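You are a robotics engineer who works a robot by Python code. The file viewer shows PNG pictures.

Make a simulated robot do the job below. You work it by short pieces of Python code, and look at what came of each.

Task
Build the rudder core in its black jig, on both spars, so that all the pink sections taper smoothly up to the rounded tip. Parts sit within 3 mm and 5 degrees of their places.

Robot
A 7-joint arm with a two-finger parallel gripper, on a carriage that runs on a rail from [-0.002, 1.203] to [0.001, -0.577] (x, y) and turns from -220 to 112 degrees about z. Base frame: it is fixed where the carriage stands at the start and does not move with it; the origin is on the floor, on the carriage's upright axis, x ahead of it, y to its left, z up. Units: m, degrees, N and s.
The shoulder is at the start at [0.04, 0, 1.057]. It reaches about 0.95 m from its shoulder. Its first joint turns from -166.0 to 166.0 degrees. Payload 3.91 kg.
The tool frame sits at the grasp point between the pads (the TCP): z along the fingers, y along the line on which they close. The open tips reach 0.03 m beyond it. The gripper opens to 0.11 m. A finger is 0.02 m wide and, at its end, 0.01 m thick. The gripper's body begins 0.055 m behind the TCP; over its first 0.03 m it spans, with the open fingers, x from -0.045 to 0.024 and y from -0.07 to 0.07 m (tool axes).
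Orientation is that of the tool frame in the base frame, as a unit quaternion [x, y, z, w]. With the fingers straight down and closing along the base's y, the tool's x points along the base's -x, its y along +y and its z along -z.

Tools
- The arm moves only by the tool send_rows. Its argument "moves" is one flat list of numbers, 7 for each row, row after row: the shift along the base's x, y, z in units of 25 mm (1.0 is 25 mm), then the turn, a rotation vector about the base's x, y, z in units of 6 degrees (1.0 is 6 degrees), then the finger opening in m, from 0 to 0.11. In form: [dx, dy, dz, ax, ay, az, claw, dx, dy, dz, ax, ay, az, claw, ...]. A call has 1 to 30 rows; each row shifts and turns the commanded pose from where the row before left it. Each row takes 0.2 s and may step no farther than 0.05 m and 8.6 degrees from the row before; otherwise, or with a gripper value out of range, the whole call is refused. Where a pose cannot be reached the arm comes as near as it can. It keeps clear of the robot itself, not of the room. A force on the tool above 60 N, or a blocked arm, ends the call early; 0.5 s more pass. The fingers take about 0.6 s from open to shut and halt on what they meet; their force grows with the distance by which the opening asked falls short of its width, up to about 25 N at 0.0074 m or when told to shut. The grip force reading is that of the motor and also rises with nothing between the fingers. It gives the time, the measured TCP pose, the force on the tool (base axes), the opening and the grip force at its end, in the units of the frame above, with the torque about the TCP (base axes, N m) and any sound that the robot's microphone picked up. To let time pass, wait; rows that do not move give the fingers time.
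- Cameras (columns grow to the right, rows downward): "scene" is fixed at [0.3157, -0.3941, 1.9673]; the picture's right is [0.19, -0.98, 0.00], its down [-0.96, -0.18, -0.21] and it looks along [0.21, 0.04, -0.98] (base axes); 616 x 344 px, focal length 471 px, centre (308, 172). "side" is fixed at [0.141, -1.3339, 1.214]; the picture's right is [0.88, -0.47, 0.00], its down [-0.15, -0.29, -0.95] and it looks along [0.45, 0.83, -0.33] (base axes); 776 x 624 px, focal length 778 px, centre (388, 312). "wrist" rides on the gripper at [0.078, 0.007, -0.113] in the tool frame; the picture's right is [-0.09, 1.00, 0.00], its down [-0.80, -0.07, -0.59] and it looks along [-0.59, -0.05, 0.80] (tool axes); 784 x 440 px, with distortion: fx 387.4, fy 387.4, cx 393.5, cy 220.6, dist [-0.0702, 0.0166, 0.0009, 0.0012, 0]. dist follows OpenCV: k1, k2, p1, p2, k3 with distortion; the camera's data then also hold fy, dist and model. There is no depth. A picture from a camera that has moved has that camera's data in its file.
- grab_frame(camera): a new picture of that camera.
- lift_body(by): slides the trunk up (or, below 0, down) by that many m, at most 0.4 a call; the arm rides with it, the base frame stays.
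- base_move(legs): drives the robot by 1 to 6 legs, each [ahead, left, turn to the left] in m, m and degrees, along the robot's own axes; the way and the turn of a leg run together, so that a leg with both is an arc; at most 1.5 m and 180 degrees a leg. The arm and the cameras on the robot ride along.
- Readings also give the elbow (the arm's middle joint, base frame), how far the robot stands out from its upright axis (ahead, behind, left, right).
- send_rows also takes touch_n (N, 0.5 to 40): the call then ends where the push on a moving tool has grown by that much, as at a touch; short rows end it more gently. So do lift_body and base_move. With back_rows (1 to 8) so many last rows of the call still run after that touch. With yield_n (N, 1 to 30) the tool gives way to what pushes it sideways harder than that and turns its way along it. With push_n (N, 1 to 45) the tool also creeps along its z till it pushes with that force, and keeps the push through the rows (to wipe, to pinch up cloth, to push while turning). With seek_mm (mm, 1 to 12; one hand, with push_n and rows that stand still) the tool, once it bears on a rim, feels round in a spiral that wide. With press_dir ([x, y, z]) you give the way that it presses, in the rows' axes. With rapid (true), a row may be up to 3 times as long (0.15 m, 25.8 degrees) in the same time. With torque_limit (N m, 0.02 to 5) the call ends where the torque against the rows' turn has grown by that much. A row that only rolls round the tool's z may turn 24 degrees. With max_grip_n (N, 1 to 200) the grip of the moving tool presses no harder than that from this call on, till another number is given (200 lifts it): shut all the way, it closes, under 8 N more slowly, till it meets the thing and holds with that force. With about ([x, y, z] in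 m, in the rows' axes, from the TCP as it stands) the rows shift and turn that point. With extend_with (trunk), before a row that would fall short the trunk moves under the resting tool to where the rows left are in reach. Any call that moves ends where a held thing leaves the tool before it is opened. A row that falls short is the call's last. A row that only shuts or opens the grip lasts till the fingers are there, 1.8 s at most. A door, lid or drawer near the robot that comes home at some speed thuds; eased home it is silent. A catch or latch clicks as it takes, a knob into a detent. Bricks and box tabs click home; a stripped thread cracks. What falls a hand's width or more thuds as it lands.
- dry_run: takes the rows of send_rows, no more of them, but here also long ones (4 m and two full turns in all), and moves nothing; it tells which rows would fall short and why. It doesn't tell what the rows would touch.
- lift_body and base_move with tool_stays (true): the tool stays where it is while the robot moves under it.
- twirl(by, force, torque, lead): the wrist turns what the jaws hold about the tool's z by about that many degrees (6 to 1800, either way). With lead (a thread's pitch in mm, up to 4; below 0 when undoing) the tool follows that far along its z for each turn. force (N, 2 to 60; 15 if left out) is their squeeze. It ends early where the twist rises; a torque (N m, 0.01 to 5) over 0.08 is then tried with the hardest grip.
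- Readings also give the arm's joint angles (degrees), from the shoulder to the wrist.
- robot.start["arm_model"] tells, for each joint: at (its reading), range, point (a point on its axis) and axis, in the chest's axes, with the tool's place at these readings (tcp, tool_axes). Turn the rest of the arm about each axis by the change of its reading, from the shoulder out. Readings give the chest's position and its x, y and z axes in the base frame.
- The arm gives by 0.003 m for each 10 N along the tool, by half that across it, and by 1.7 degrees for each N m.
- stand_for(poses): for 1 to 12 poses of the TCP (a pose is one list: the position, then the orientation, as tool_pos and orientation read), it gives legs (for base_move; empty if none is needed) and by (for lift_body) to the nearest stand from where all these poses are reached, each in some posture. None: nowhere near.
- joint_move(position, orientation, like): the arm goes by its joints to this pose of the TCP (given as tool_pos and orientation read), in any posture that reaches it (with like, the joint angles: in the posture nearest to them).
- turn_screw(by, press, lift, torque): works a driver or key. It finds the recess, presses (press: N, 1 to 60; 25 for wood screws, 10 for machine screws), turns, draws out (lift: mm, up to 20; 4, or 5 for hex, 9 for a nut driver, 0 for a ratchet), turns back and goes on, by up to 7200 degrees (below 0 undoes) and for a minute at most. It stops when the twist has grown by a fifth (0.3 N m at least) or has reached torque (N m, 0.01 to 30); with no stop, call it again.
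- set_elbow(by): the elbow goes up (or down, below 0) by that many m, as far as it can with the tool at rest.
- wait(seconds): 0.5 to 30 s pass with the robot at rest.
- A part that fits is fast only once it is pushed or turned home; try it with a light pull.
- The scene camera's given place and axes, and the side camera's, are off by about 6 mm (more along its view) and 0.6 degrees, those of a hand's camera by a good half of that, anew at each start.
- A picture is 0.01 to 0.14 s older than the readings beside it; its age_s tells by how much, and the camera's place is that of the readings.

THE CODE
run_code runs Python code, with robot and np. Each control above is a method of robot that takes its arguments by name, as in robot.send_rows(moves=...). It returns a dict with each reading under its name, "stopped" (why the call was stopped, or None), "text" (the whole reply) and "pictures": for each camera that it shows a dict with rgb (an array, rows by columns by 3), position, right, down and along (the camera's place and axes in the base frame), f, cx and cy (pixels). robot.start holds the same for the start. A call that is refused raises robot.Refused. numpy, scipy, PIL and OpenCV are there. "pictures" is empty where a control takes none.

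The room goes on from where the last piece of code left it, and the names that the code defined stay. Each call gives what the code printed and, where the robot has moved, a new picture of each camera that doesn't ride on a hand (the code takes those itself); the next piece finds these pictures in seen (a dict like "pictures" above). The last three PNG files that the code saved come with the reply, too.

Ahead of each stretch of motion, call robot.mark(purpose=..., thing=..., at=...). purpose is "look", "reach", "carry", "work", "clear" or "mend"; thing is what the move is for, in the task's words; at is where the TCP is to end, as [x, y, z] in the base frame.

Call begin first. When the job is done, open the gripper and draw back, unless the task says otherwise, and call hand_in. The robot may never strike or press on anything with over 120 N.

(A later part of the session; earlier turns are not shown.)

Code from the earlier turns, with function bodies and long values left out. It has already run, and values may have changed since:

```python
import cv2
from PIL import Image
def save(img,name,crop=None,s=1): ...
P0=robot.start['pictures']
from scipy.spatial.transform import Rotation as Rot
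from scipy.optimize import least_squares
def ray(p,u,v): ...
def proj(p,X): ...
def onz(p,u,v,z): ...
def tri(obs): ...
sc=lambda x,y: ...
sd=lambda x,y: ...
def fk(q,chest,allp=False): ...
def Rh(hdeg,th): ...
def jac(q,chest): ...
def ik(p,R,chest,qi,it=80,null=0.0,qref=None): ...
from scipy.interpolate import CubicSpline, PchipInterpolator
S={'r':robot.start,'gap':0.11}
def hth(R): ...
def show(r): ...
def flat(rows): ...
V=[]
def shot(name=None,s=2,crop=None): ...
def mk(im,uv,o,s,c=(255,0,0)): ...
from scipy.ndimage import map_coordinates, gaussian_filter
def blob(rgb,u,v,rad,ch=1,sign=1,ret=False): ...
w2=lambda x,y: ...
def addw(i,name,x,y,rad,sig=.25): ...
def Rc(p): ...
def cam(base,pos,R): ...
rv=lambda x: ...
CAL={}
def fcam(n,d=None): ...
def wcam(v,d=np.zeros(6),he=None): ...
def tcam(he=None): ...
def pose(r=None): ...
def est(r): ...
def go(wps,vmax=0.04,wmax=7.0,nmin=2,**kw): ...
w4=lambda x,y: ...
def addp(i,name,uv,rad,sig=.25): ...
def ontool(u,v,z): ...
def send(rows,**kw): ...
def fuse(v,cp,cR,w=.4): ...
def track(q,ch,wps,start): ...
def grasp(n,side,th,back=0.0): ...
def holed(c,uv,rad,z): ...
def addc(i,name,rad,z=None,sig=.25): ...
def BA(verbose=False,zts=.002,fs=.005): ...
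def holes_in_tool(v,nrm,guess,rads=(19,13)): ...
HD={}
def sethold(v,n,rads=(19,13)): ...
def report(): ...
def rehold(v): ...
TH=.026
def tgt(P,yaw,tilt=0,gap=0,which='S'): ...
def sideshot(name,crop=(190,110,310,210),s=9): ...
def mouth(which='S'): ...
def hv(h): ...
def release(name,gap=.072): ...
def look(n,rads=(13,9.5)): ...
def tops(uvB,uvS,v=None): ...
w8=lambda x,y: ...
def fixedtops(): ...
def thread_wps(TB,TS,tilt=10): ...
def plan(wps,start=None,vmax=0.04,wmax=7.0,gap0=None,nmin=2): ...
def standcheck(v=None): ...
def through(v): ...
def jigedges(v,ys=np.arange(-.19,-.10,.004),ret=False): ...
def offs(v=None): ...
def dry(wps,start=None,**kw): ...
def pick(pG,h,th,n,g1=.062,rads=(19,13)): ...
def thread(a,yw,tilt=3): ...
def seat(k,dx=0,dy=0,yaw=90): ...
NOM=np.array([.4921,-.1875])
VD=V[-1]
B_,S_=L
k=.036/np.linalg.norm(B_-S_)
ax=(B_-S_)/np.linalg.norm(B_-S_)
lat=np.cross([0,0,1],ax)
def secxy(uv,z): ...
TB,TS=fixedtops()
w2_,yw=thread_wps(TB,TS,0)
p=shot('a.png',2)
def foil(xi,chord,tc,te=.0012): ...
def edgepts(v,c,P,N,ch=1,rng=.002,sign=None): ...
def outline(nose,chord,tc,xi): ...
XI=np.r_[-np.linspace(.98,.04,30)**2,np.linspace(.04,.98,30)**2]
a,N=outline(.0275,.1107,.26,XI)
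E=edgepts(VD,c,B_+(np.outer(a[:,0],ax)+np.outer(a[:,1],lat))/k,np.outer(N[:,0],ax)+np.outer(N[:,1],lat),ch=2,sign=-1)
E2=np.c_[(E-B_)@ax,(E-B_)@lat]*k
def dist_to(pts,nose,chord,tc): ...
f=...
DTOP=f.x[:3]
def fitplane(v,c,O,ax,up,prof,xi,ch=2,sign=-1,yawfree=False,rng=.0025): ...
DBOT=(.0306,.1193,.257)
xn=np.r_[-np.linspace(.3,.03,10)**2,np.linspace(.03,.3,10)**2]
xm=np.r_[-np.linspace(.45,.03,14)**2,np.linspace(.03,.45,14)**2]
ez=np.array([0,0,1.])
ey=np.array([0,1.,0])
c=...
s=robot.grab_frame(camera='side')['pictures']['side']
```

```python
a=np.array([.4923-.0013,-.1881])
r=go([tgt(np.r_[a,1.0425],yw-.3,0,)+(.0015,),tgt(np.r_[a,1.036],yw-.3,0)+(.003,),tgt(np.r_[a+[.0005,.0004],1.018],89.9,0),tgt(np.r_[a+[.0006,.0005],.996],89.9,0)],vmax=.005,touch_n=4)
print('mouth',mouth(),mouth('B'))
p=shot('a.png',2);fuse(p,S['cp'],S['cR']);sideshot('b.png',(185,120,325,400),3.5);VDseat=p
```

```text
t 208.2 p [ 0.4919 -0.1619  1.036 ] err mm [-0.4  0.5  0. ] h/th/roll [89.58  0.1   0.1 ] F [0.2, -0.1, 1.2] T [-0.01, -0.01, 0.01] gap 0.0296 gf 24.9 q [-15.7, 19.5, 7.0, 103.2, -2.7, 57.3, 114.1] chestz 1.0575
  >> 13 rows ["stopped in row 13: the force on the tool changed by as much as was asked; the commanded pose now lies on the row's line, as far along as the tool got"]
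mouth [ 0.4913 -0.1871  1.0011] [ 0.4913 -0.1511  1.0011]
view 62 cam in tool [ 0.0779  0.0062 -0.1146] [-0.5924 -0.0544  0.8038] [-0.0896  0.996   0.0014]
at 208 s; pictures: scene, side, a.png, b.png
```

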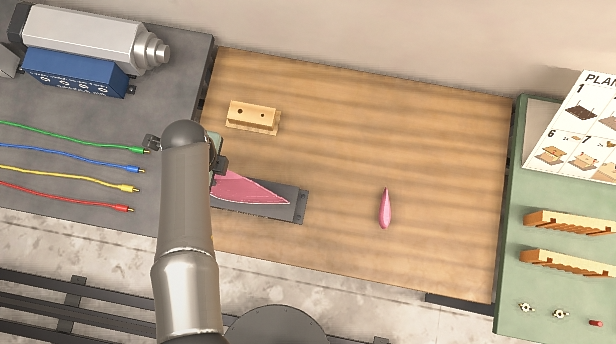

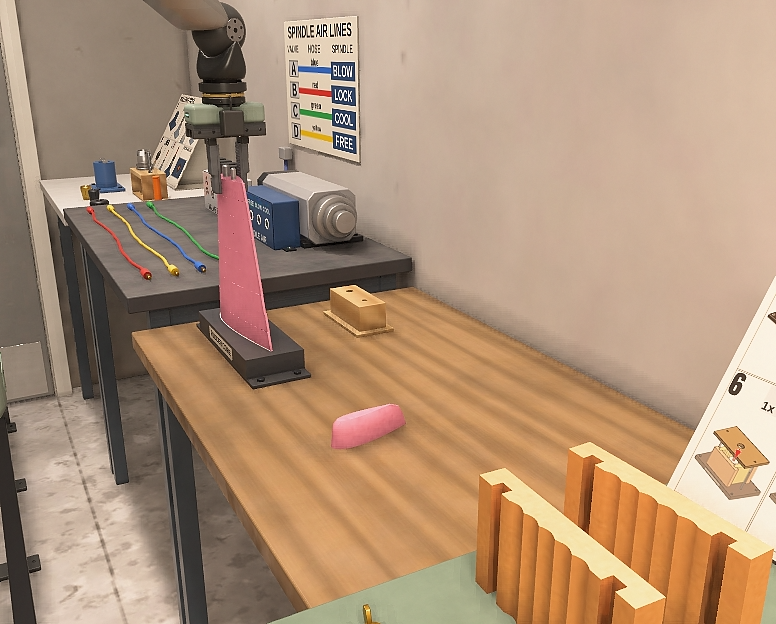

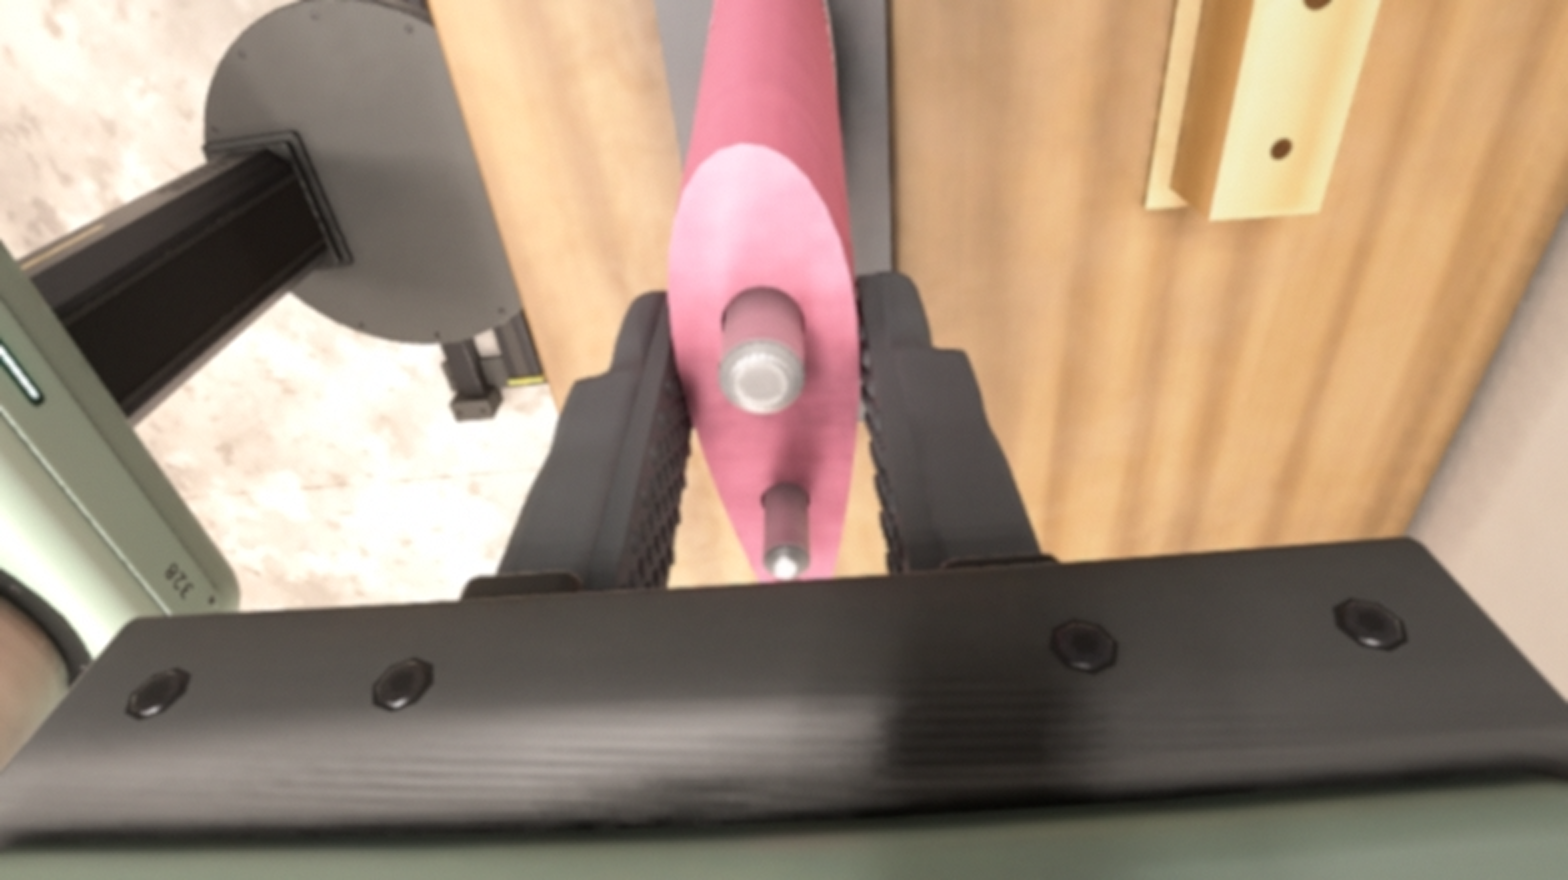

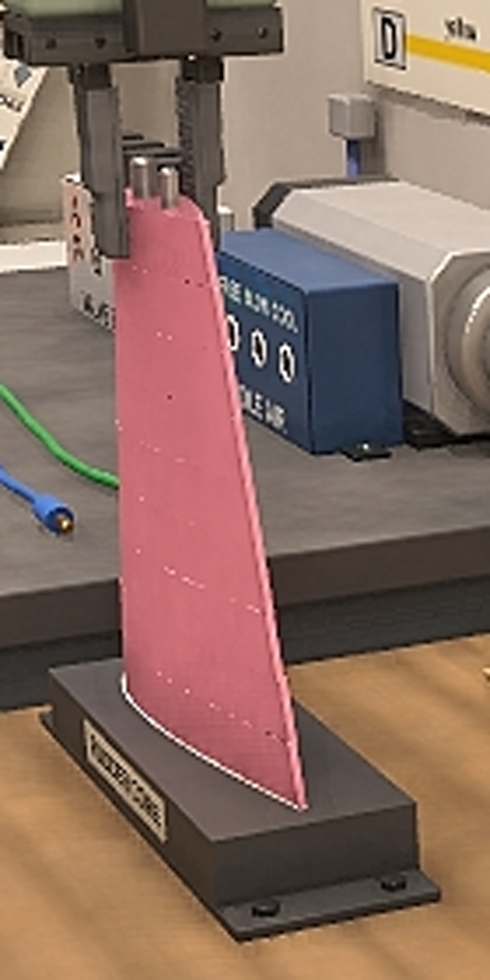

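```python
ztab=CAL['zs']-.026
te=tri([(wcam(V[54]),*w2(303,190)),(wcam(V[24]),*w2(1195,56)),(wcam(V[14]),*w2(953,130))]);print('te',te)
no=onz(wcam(V[54]),*w2(333,535),ztab);print('nose',no,onz(wcam(V[24]),*w2(1256,429),ztab))
axT=(no-te[0])*[1,1,0];axT/=np.linalg.norm(axT);hT=np.degrees(np.arctan2(axT[1],axT[0]))%360
OT=te[0]+.0832*axT;OT[2]=ztab;print(OT,hT,np.linalg.norm(no-te[0]))
release('ninth pink section',.052)
pT=OT-.011*axT;pT[2]=.7925
p0=S['cp'].copy()
w=[(p0+[0,-.002,.045],90,0,.052,.022),((.497,-.25,1.09),103,0,.052),((.505,-.46,.99),160,0,.052),(pT+[0,.008,.10],hT-1,0,.052),(pT+[0,0,.062],hT,0,.05,.02)]
if 'every row' in dry(w+[(pT,hT,0,.046)])['text']:
    robot.mark(purpose='reach',thing='rounded tip',at=[float(x) for x in pT])
    r=go(w)
    p=shot('a.png');fuse(p,S['cp'],S['cR']);fixedtops();VT=p
    save(p['rgb'],'b.png',(320,0,460,270),4)
```

```text
te (array([ 0.5862, -0.5501,  0.7555]), [0.0008, 0.0009, 0.0002])
nose [ 0.4758 -0.5634  0.7595] [ 0.4771 -0.562   0.7595]
[ 0.5036 -0.5601  0.7595] 186.8913441606967 0.11127221835001005
t 208.8 p [ 0.4923 -0.1631  1.0365] err mm [ 0.  -0.7  0.5] h/th/roll [89.54  0.06  0.06] F [0.4, 0.7, -0.1] T [0.01, -0.03, 0.01] gap 0.0517 gf 0.1 q [-15.6, 19.5, 6.9, 103.3, -2.7, 57.3, 114.0] chestz 1.0575
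  >> 1 rows ['mean force: [-0.2, 0.46, 0.47]']
23 rows: every row is in reach
t 213.2 p [ 0.5143 -0.5587  0.8554] err mm [-0.3  0.   0.9] h/th/roll [-172.87    0.12    0.31] F [-0.6, 0.3, -0.5] T [-0.03, -0.01, -0.02] gap 0.0498 gf 0.0 q [30.6, 40.6, 7.5, 102.1, -7.5, 38.1, -26.1] chestz 1.0575
view 63 cam in tool [ 0.0774  0.0076 -0.114 ] [-0.5931 -0.0509  0.8036] [-0.0873  0.9962 -0.0013]
scene tops [ 0.4921 -0.1501  1.045 ] [ 0.4916 -0.1859  1.045 ]
at 213 s; pictures: scene, side, a.png, b.png
```

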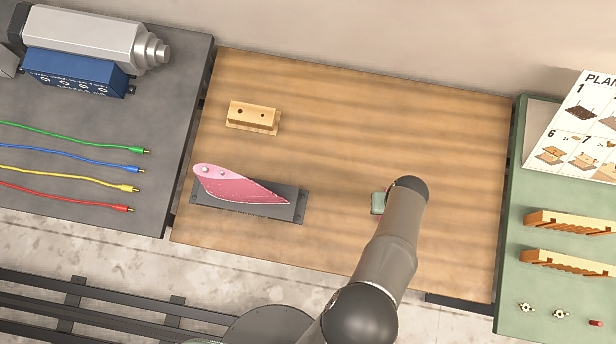

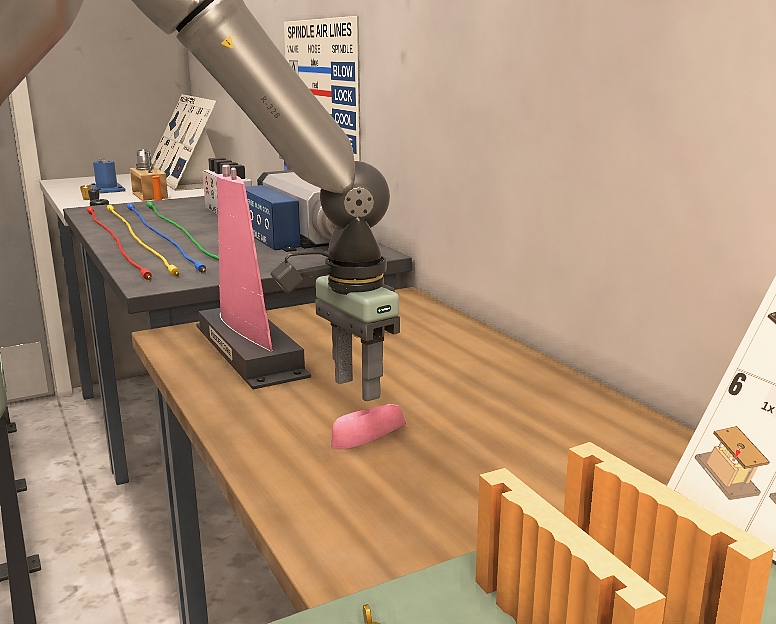

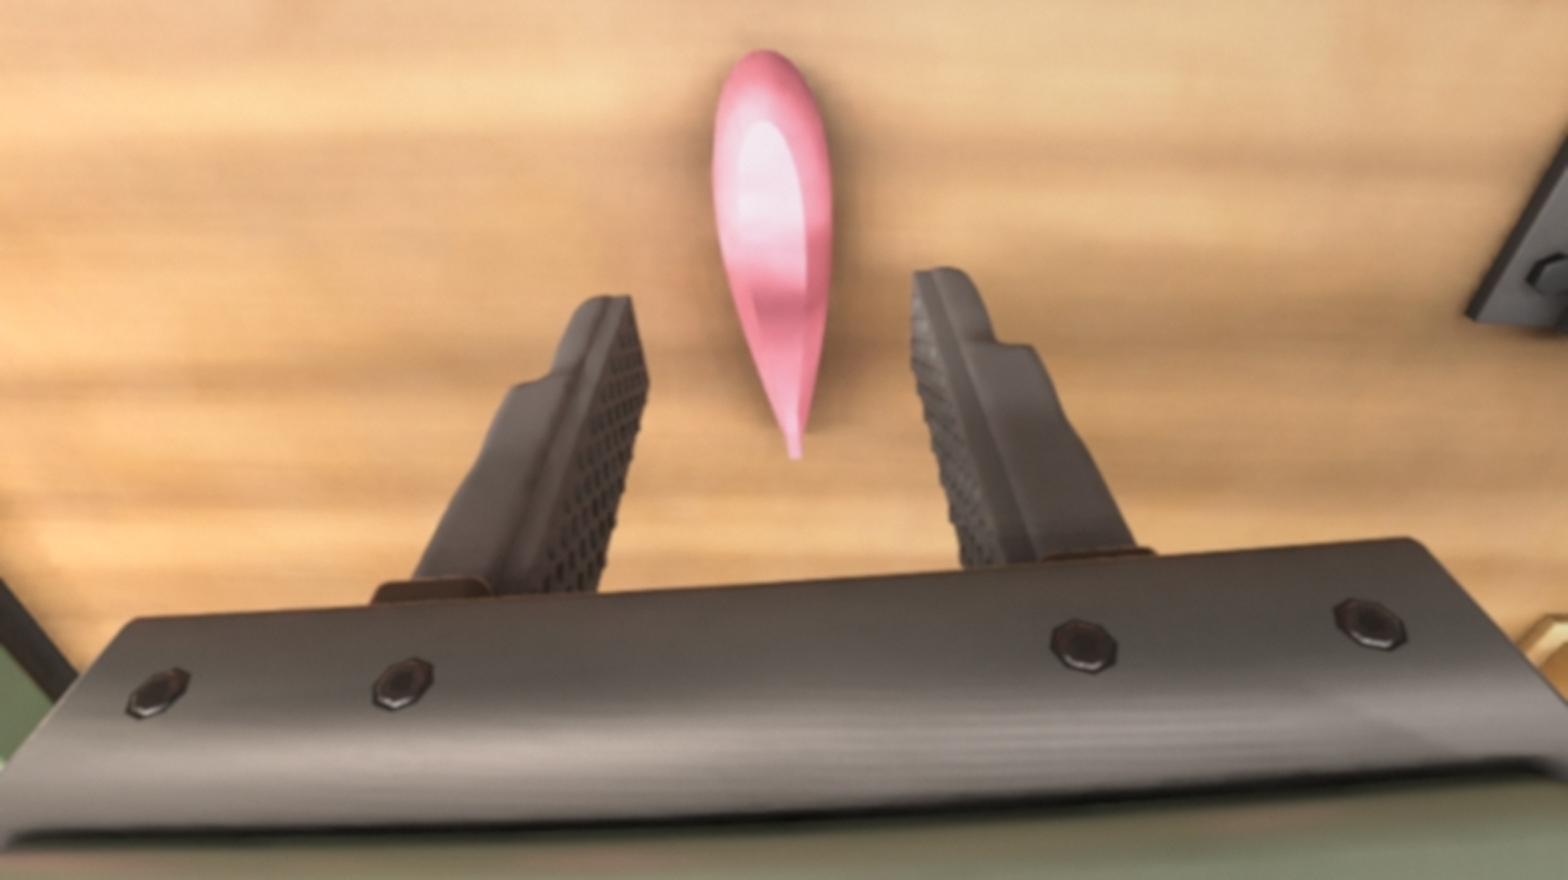

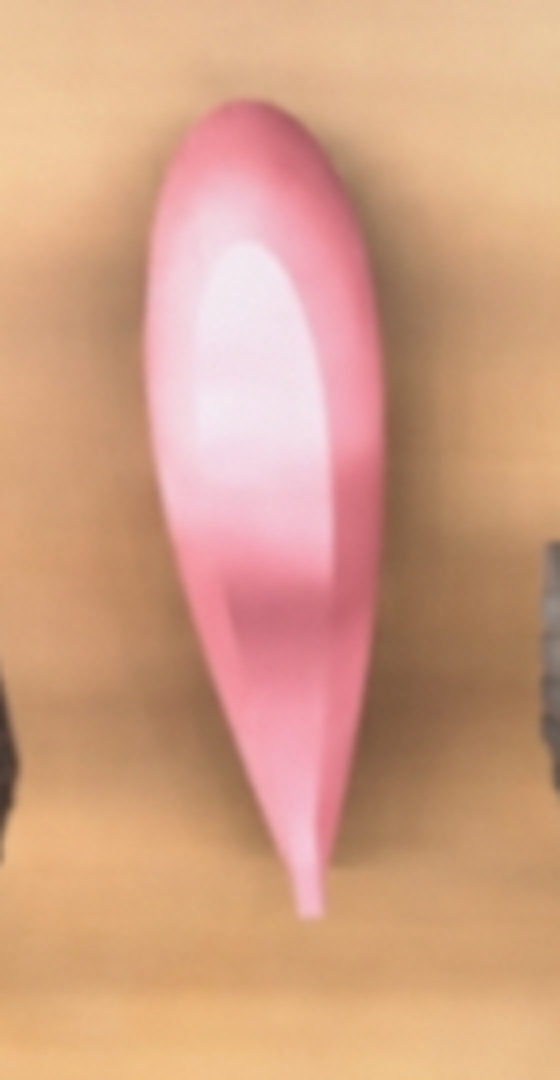

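```python
pink=lambda g:g[...,2]-g[...,1]
c=wcam(VT)
O1,_=fitplane(VT,c,OT,axT,ez,DTOP,xn,ch=pink,sign=-1)
for z in(.78,.79): print('tail',onz(c,320+311/4-.5,915/4-.5,z))
tl=onz(c,320+311/4-.5,915/4-.5,.785);nz=O1+.0276*axT
axT2=(nz-tl)*[1,1,0];axT2/=np.linalg.norm(axT2);hT2=np.degrees(np.arctan2(axT2[1],axT2[0]))%360
print(O1,hT2,'cmd-vs-fused',VT['ep']-S['cp'])
O1,_=fitplane(VT,c,O1,axT2,ez,DTOP,xn,ch=pink,sign=-1)
pT=O1-.011*axT2;pT[2]=.7925;print(pT)
r=go([(pT+[0,0,.035],hT2,0,.048,.018),(pT,hT2,0,.042,.015)],vmax=.02)
VT1=shot();fuse(VT1,S['cp'],S['cR'])
r=send([[0,0,0,0,0,0,0.0]])
VT2=shot('a.png');fuse(VT2,S['cp'],S['cR'])
s=robot.grab_frame(camera='side')['pictures']['side'];save(s['rgb'],'b.png',(315,360,425,460),9)
```

```text
shift mm [-1.85  0.13] yaw 0.00 rms 0.11
tail [ 0.5801 -0.5515  0.78  ]
tail [ 0.5725 -0.5519  0.79  ]
[ 0.5055 -0.56    0.7595] 186.72810725892484 cmd-vs-fused [-0.0002  0.      0.0005]
  shift mm [-0.01  0.05] yaw 0.00 rms 0.11
[ 0.5164 -0.5587  0.7925]
t 214.8 p [ 0.5164 -0.5591  0.7927] err mm [ 0.  -0.3  0.2] h/th/roll [-173.31    0.14   -0.01] F [-1.0, 0.3, 0.2] T [0.01, -0.02, 0.03] gap 0.0418 gf 0.0 q [29.8, 48.0, 6.8, 100.9, -9.8, 31.8, -23.6] chestz 1.058
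view 64 cam in tool [ 0.0777  0.0066 -0.1141] [-0.592  -0.0531  0.8042] [-0.0882  0.9961  0.0009]
t 215.4 p [ 0.5164 -0.5591  0.7927] err mm [ 0.  -0.3  0.2] h/th/roll [-173.31    0.14   -0.01] F [0.1, -0.8, -1.0] T [0.02, -0.01, 0.0] gap 0.0278 gf 25.2 q [29.8, 48.0, 6.8, 100.9, -9.8, 31.8, -23.6] chestz 1.058
  >> 1 rows ['mean force: [-0.23, 0.14, -0.28]']
view 65 cam in tool [ 0.0777  0.0066 -0.1142] [-0.5921 -0.0531  0.8042] [-0.0882  0.9961  0.0009]
at 215 s; pictures: scene, side, a.png, b.png
```

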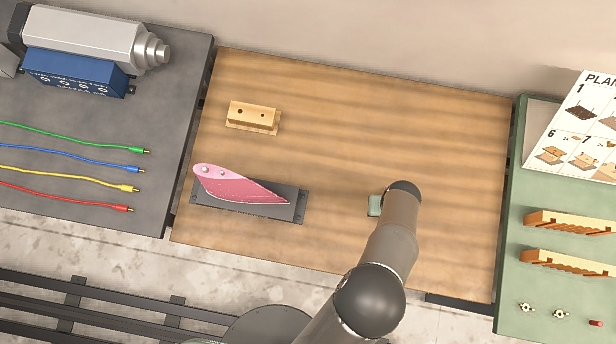

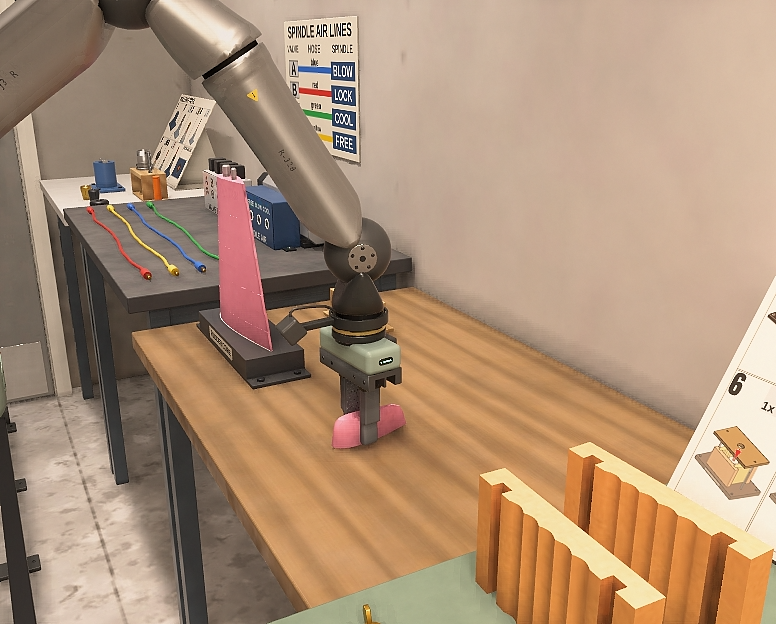

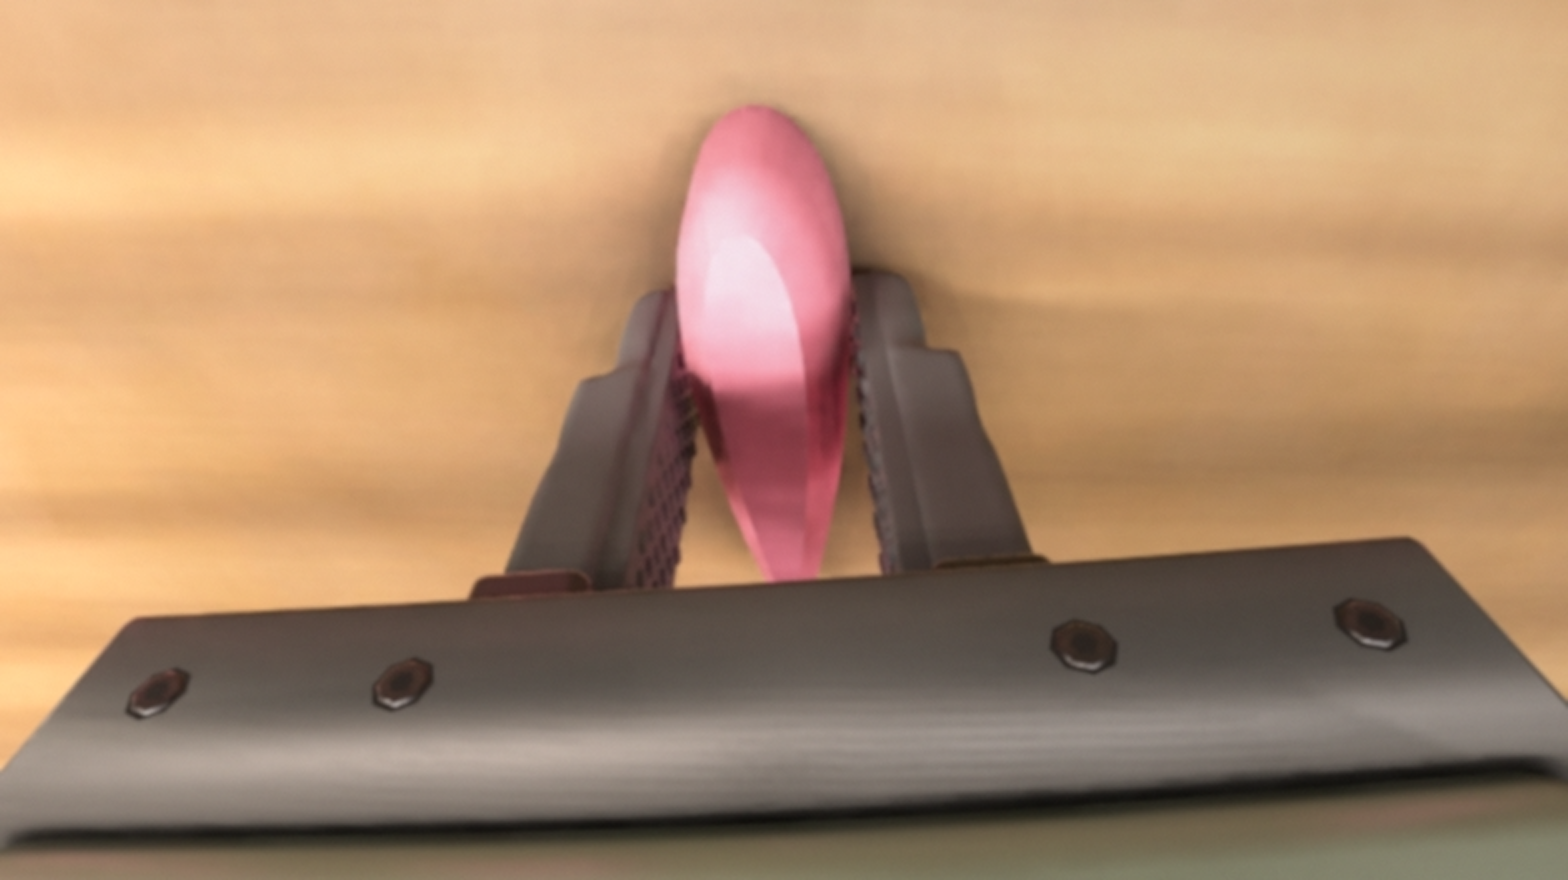

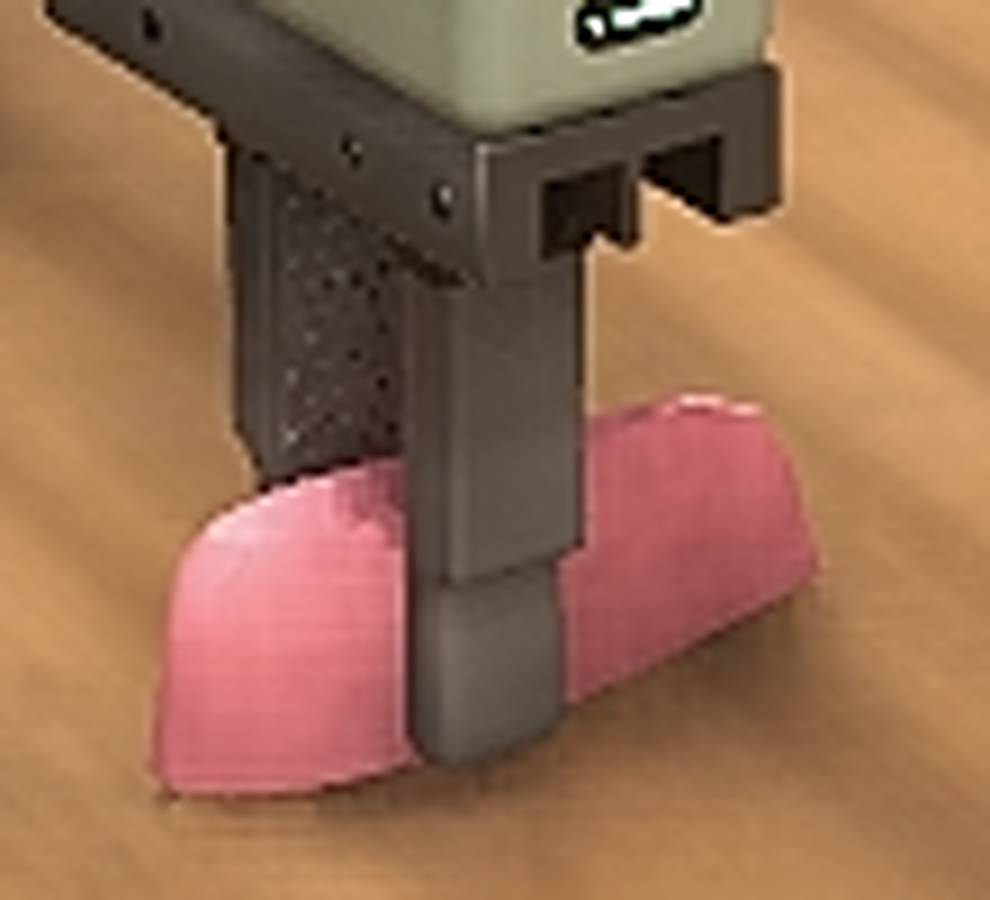

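```python
im=np.hstack([v['rgb'][40:300,320:450] for v in(VT1,VT2)]);save(im,'a.png',None,4)
nT=VT2['eR'].T@ez;axt=VT2['eR'].T@axT2
for v in(VT1,VT2):
    O=v['eR'].T@(O1-v['ep']);ob,_=fitplane(v,tcam(),O,axt,nT,DTOP,xn,ch=pink,sign=-1);print(O,ob)
# shift of the plateau and silhouette between the two pictures, row by row
for row in(75,100,125,150,175,200,230,260,285):
    out=[]
    for v in(VT1,VT2):
        g=gaussian_filter(pink(v['rgb'].astype(float))[row-2:row+3,325:440].mean(0),1);d=np.gradient(g)
        out.append((325+d[:55].argmax(),325+55+d[55:].argmin()))
    print(row,out)
print('plateau nose',tri([(wcam(VT),320+247/4-.5,242/4-.5),(wcam(V[24]),*w2(1334,370)),(wcam(V[54]),*w2(246,500)),(wcam(V[41]),*w2(1176,450))]))
```

```text
shift mm [ 0.22 -0.64] yaw 0.00 rms 0.06
[0.0109 0.0002 0.0332] [0.0111 0.0008 0.0332]
  shift mm [-0.4   0.55] yaw 0.00 rms 0.07
[0.0109 0.0002 0.0332] [ 0.0105 -0.0003  0.0332]
75 [(np.int64(352), np.int64(413)), (np.int64(349), np.int64(408))]
100 [(np.int64(347), np.int64(422)), (np.int64(343), np.int64(418))]
125 [(np.int64(344), np.int64(426)), (np.int64(338), np.int64(423))]
150 [(np.int64(344), np.int64(428)), (np.int64(338), np.int64(422))]
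175 [(np.int64(347), np.int64(428)), (np.int64(337), np.int64(430))]
200 [(np.int64(354), np.int64(427)), (np.int64(347), np.int64(423))]
230 [(np.int64(364), np.int64(424)), (np.int64(357), np.int64(420))]
260 [(np.int64(375), np.int64(418)), (np.int64(368), np.int64(415))]
285 [(np.int64(379), np.int64(413)), (np.int64(379), np.int64(409))]
plateau nose (array([ 0.4851, -0.5622,  0.7917]), [0.0011, 0.0002, 0.0015, 0.0006])
at 215 s; pictures: a.png
```

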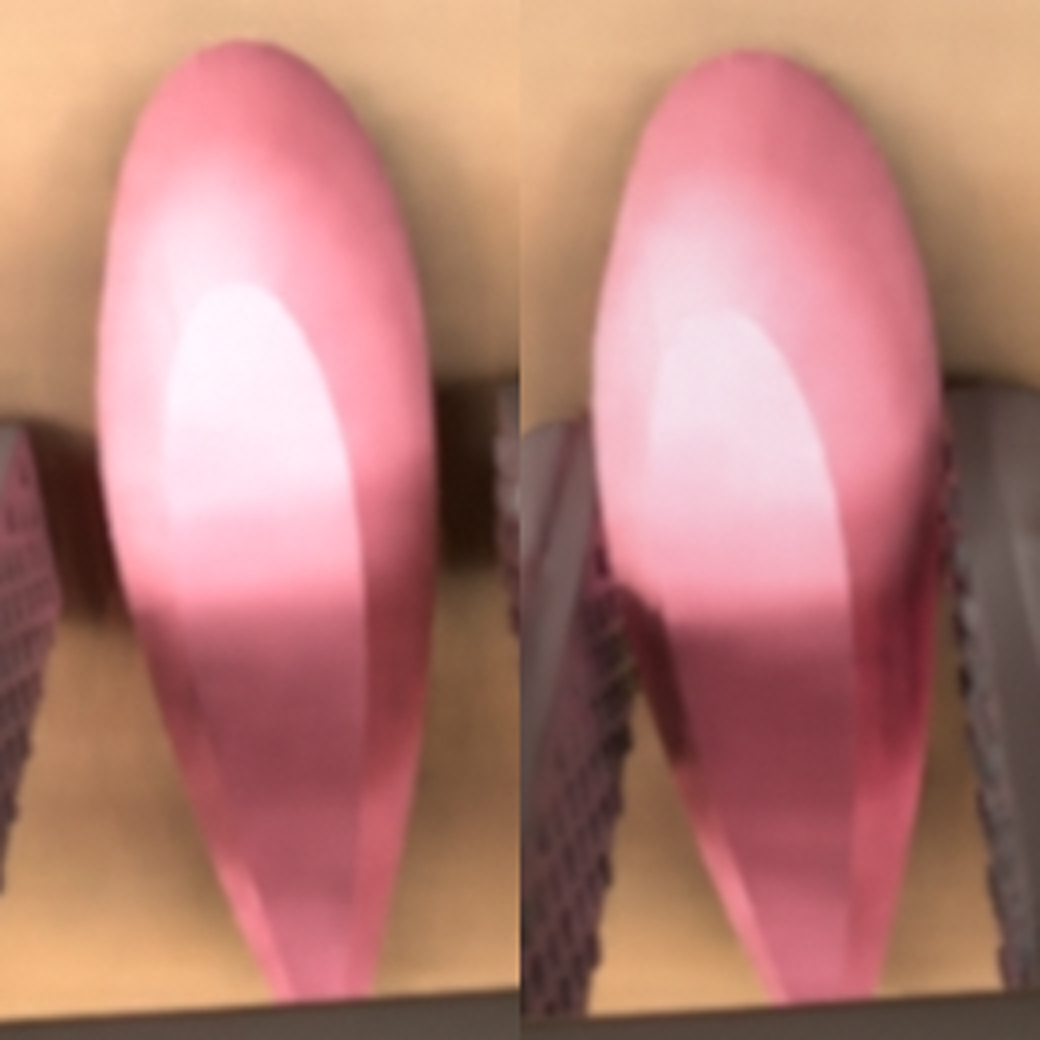

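```python
def prep(im):
    g=im.astype(np.float32).mean(2);g=np.log(g+5);return (gaussian_filter(g,1.5)-gaussian_filter(g,10)).astype(np.float32)
def avgshot(n=6):
    return np.mean([robot.grab_frame(camera='wrist')['pictures']['wrist']['rgb'].astype(float) for _ in range(n)],0)
A1,A2=prep(VT1['rgb']),prep(VT2['rgb'])
for (x,y) in[(80,60),(80,200),(200,70),(560,60),(690,60),(690,190),(600,200)]:
    t=A1[y-35:y+35,x-50:x+50];res=cv2.matchTemplate(A2[y-45:y+45,x-65:x+65],t,cv2.TM_CCOEFF_NORMED);j,i=np.unravel_index(res.argmax(),res.shape);print((x,y),i-15,j-10,round(float(res.max()),2))
print(VT1['age_s'],VT2['age_s'])
a=P0['side']['rgb'][390:460,320:420];b=s['rgb'][390:460,320:420]
save(np.vstack([a,b]),'a.png',None,8)
save(np.vstack([VT1['rgb'][:300],VT2['rgb'][:300]]),'b.png',None,1.6)
```

```text
(80, 60) 0 0 0.97
(80, 200) 0 0 0.94
(200, 70) -1 0 0.95
(560, 60) 0 0 0.94
(690, 60) 0 0 0.98
(690, 190) 0 0 0.95
(600, 200) 0 0 0.93
0.051 0.05
at 215 s; pictures: a.png, b.png
```

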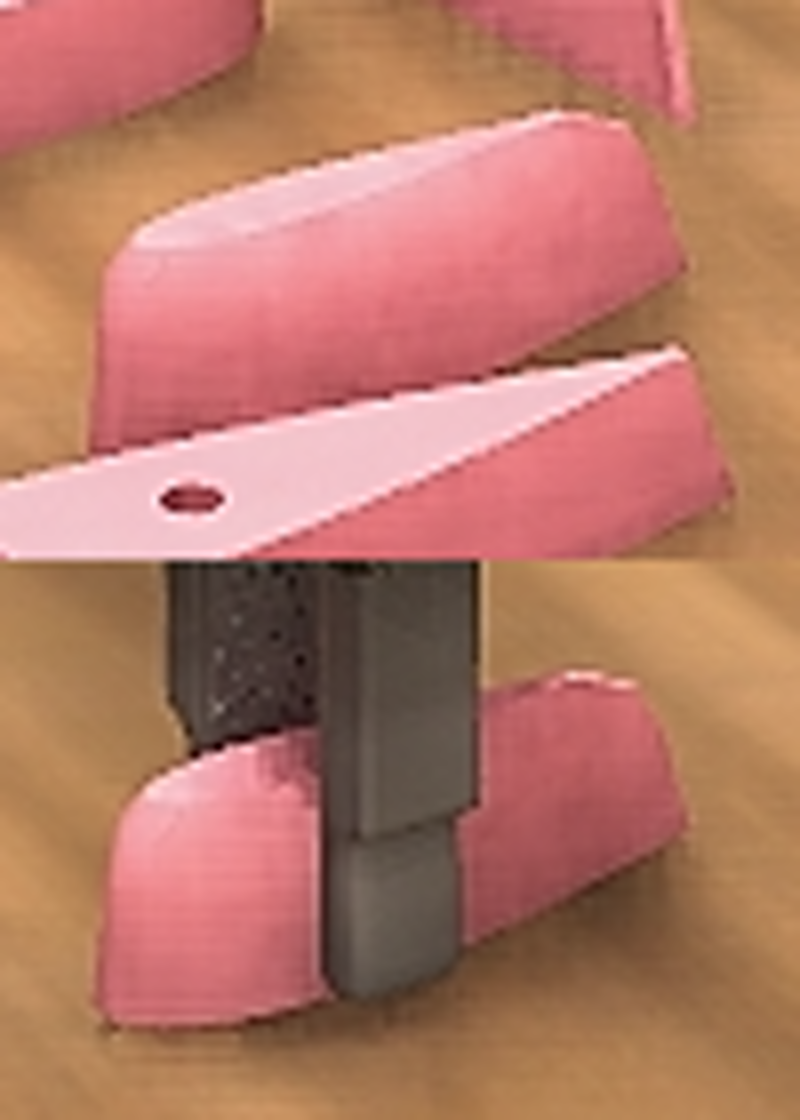

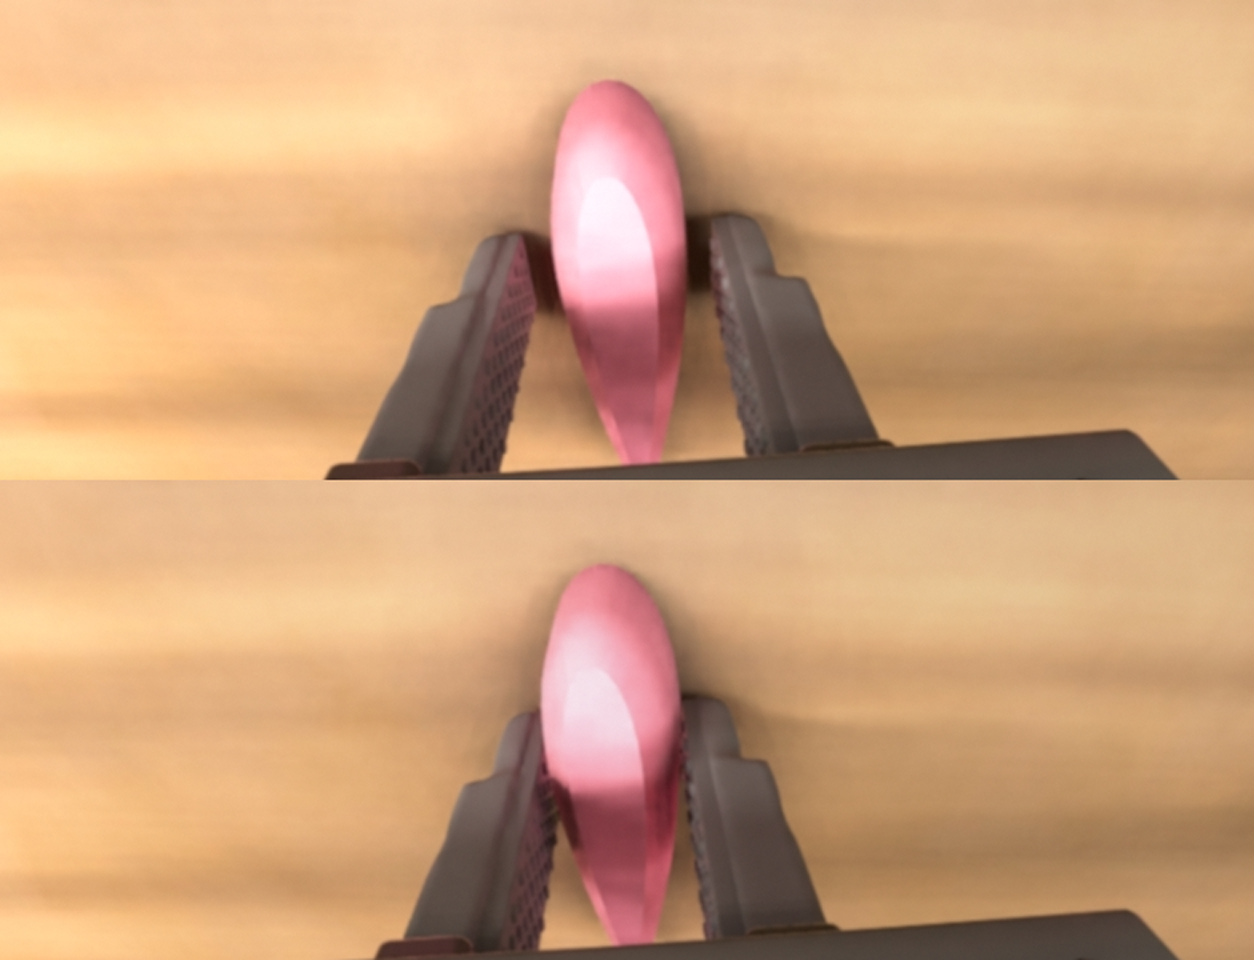

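```python
VT2a=dict(VT2);VT2a['rgb']=avgshot(8)
tc_=tcam();Hp=.032
# tip frame in the tool frame before closing: origin at the big hole's mouth
n0=VT1['eR'].T@ez;a0=VT1['eR'].T@axT2;O0,_=fitplane(VT1,tc_,VT1['eR'].T@(O1-VT1['ep']),a0,n0,DTOP,xn,ch=pink,sign=-1)
F0=np.stack([a0,np.cross(n0,a0),n0],1)
def track_edges(v,P,N,ch,sign,rng):
    E=edgepts(v,tc_,P,N,ch=ch,sign=sign,rng=rng);return E
xp=np.r_[-np.linspace(.88,.05,22)**2,np.linspace(.05,.88,22)**2]
def onpl(uv,O,n):
    o,d=ray(tc_,*uv);return o+d*((O-o)@n)/(d@n)
pn=F0.T@(onpl((320+237/4-.5,40+283/4-.5),O0+Hp*n0,n0)-O0);print('plateau nose in tip frame',pn)
prof=np.array([pn[0],.075,.18]);off=pn[1]
for it in range(4):
    a,N=outline(*prof,xp);a=a+[0,off];P=O0+np.c_[a,0*a[:,0]+Hp]@F0.T;Nn=np.c_[N,0*N[:,0]]@F0.T
    E=track_edges(VT1,P,Nn,1,-1,.0012 if it<2 else .0007);E2=((E-O0)@F0)[:,:2]
    f=least_squares(lambda x:1e3*dist_to(E2-[0,x[3]]-np.outer(E2[:,0],[0,x[4]]),*x[:3]),np.r_[prof,off,0],x_scale=[.001,.001,.01,.001,.01],loss='cauchy',f_scale=.1);prof=f.x[:3];off=f.x[3]
print(f.x,np.round(f.fun,2))
good=np.abs(f.fun)<.15;PLf=f.x.copy()
a,N=outline(*prof,xp);a=a+np.c_[0*a[:,0],off+a[:,0]*f.x[4]]
MP=np.c_[a,0*a[:,0]+Hp][good];MN=np.c_[N,0*N[:,0]][good]
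a,N=outline(*DTOP,xn);BP=np.c_[a,0*a[:,0]];BN=np.c_[N,0*N[:,0]]
def fit6(v,x0,prior=True,chb=pink,sgb=-1):
    x=np.array(x0,float)
    for it in range(4):
        F=F0@rv(x[3:]);O=O0+F0@x[:3];obs=[]
        for P,N,ch,sg in((MP,MN,1,-1),(BP,BN,chb,sgb)):
            Pw,Nw=O+P@F.T,N@F.T;E=track_edges(v,Pw,Nw,ch,sg,.0012 if it==0 else .0006)
            u0=proj(tc_,Pw);T=proj(tc_,Pw+1e-4*np.cross(F[:,2],Nw))-u0;nn=np.c_[T[:,1],-T[:,0]];nn/=np.linalg.norm(nn,axis=1)[:,None];obs.append((P,proj(tc_,E),nn))
        def res(z):
            F=F0@rv(z[3:]);O=O0+F0@z[:3];o=[((proj(tc_,O+P@F.T)-uv)*nn).sum(1)/.3 for P,uv,nn in obs]
            te=(z[:3]+rv(z[3:])@[-.083,0,0])[2]
            return np.r_[np.concatenate(o),(te-.0002)/(.0003 if prior else .002)]
        f=least_squares(res,x,x_scale=[.001]*3+[.02]*3,loss='soft_l1');x=f.x
    sig=np.sqrt(np.diag(np.linalg.inv(f.jac.T@f.jac)))
    print('shift mm',np.round(x[:3]*1e3,2),'rot deg',np.round(np.degrees(x[3:]),2),'+-',np.round(sig[:3]*1e3,2),np.round(np.degrees(sig[3:]),2),'rms px %.2f'%(.3*np.sqrt(np.mean(f.fun**2))));return x
fit6(VT1,np.zeros(6));x6=fit6(VT2a,[-.0006,.0011,.0015,-.03,-.02,0])
im=cv2.resize(VT2a['rgb'].astype(np.uint8)[40:300,320:450],None,fx=4,fy=4,interpolation=cv2.INTER_CUBIC)
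F=F0@rv(x6[3:]);O=O0+F0@x6[:3]
for P in(MP,BP):
    for u,v in proj(tc_,O+P@F.T): cv2.circle(im,(int((u-320+.5)*4),int((v-40+.5)*4)),1,(0,0,255),-1)
Image.fromarray(im).save('a.png');print(O,F)
```

```text
shift mm [ 0.22 -0.64] yaw 0.00 rms 0.06
plateau nose in tip frame [ 0.0191 -0.0001  0.032 ]
[ 0.0192  0.0768  0.1792  0.0002 -0.0083] [-0.17  0.64  0.65  0.45  0.01 -0.04  0.01  0.01  0.01  0.01 -0.04  0.05 -0.01 -0.02  0.02  0.01 -0.06 -0.02  0.02  0.02  0.02 -0.02 -0.08  0.05
  0.02 -0.01  0.04 -0.01  0.08 -0.03 -0.   -0.13 -0.11 -0.4   0.16 -0.19  0.2  -0.71 -0.77  0.11  0.18 -1.25  0.02 -0.08]
shift mm [-0.08 -0.07 -0.42] rot deg [-0.07 -0.1   0.3 ] +- [0.07 0.05 0.35] [0.09 0.12 0.1 ] rms px 0.25
shift mm [-0.16  0.88  1.79] rot deg [-2.89 -1.07  0.52] +- [0.06 0.05 0.21] [0.09 0.09 0.11] rms px 0.37
[ 0.011  -0.      0.0314] [[ 0.9998 -0.0091 -0.0175]
 [-0.01   -0.9987 -0.0503]
 [-0.017   0.0505 -0.9986]]
at 215 s; pictures: a.png
```

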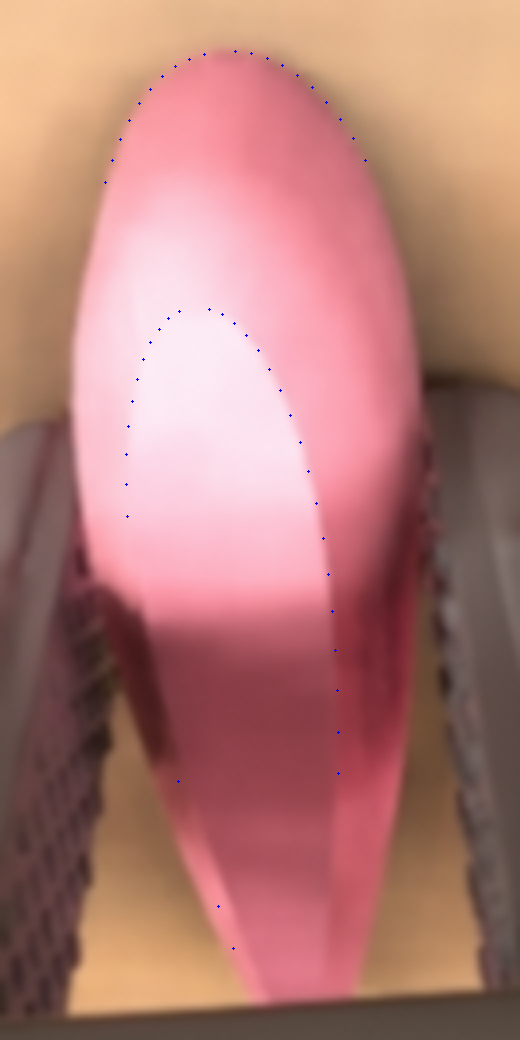

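```python
Rh_=Rh
RX=np.eye(3)
def plan(wps,start=None,vmax=0.04,wmax=7.0,gap0=None,nmin=2):
    p0,R0=start if start is not None else (S['cp'],S['cR'])
    h0,t0,_=hth(R0@RX.T);h0+=360*np.round((S.get('h',h0)-h0)/360)
    g0=S['gap'] if gap0 is None else gap0
    K=np.array([np.r_[p0,h0,t0,g0]]+[np.r_[w[0],w[1],w[2],w[3]] for w in wps])
    cost=lambda D:np.maximum(np.linalg.norm(D[:,:3],axis=1)/vmax,np.hypot(D[:,3],D[:,4])/wmax)+1e-7
    s=np.r_[0,np.cumsum(cost(np.diff(K,axis=0)))]
    f=PchipInterpolator(s,K) if len(K)>2 else (lambda x:K[0]+np.outer(x/s[-1],K[1]-K[0]))
    ss=np.linspace(0,s[-1],1500);Q=f(ss);dl=cost(np.diff(Q,axis=0))
    lim=np.array([min(1,w[4]/vmax) if len(w)>4 else 1 for w in wps]);v=lim[np.clip(np.searchsorted(s,(ss[1:]+ss[:-1])/2)-1,0,len(wps)-1)].astype(float)
    acc=.36;v[0]=min(v[0],.2);v[-1]=min(v[-1],.12)
    for i in range(1,len(v)): v[i]=min(v[i],np.sqrt(v[i-1]**2+2*acc*dl[i]))
    for i in range(len(v)-2,-1,-1): v[i]=min(v[i],np.sqrt(v[i+1]**2+2*acc*dl[i]))
    T=np.r_[0,np.cumsum(dl/v)];n=max(nmin,int(np.ceil(T[-1])));u=np.linspace(0,1,n+1)
    Q=f(np.interp(u*T[-1],T,ss))
    E0=Rot.from_matrix((Rh(h0,t0)@RX).T@R0).as_rotvec()
    Rs=[Rh(q[3],q[4])@RX@rv(E0*(1-ui)) for q,ui in zip(Q,u)]
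    return np.array([np.r_[(Q[i,:3]-Q[i-1,:3])/0.025,np.degrees(Rot.from_matrix(Rs[i]@Rs[i-1].T).as_rotvec())/6,np.clip(Q[i,5],0,.11)] for i in range(1,len(Q))]),Q
def settip(x):
    global RX,OTt,FT
    x=x.copy();x[5]-=np.radians(.35);FT=F0@rv(x[3:]);OTt=O0+F0@x[:3];RX=np.diag([1,-1,-1.])@FT.T
def ttg(P,yaw=90,gap=0): return (np.array(P)-Rh(yaw,0)@RX@OTt,yaw,0,gap)
settip(x6)
p0=S['cp'].copy();PB=np.array([.4917,-.1513])
w=[(p0+[0,.002,.05],hT2,0,0,.025),((.51,-.50,.95),165,0,0),((.50,-.39,1.07),122,0,0),((.494,-.27,1.105),95,0,0),ttg(np.r_[PB+[0,-.012],1.067])+(.03,),ttg(np.r_[PB,1.051])+(.012,)]
robot.mark(purpose='carry',thing='rounded tip',at=[.492,-.162,1.061])
if 'every row' in dry(w)['text']:
    r=go(w)
    p=shot('a.png',2);fuse(p,S['cp'],S['cR']);standcheck();sideshot('b.png',(200,125,265,200),14)
    print('mouth',p['ep']+p['eR']@OTt,p['eR']@FT)
```

```text
22 rows: every row is in reach
t 220.2 p [ 0.4936 -0.1617  1.0817] err mm [ 0.3  0.1 -0.8] h/th/roll [89.99 -0.96 -2.55] F [-0.4, -0.3, -0.1] T [0.03, 0.01, 0.02] gap 0.0278 gf 25.0 q [-19.0, 18.4, 2.8, 97.0, -0.9, 67.3, 112.1] chestz 1.058
view 66 cam in tool [ 0.0794  0.0069 -0.1138] [-0.5924 -0.0522  0.804 ] [-0.0881  0.9961 -0.0003]
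stand hole check mm [-1.2 -0.1  0. ]
mouth [ 0.4919 -0.1512  1.0505] [[-0.0022 -1.     -0.0035]
 [ 1.     -0.0022 -0.0004]
 [ 0.0003 -0.0035  1.    ]]
at 220 s; pictures: scene, side, a.png, b.png
```

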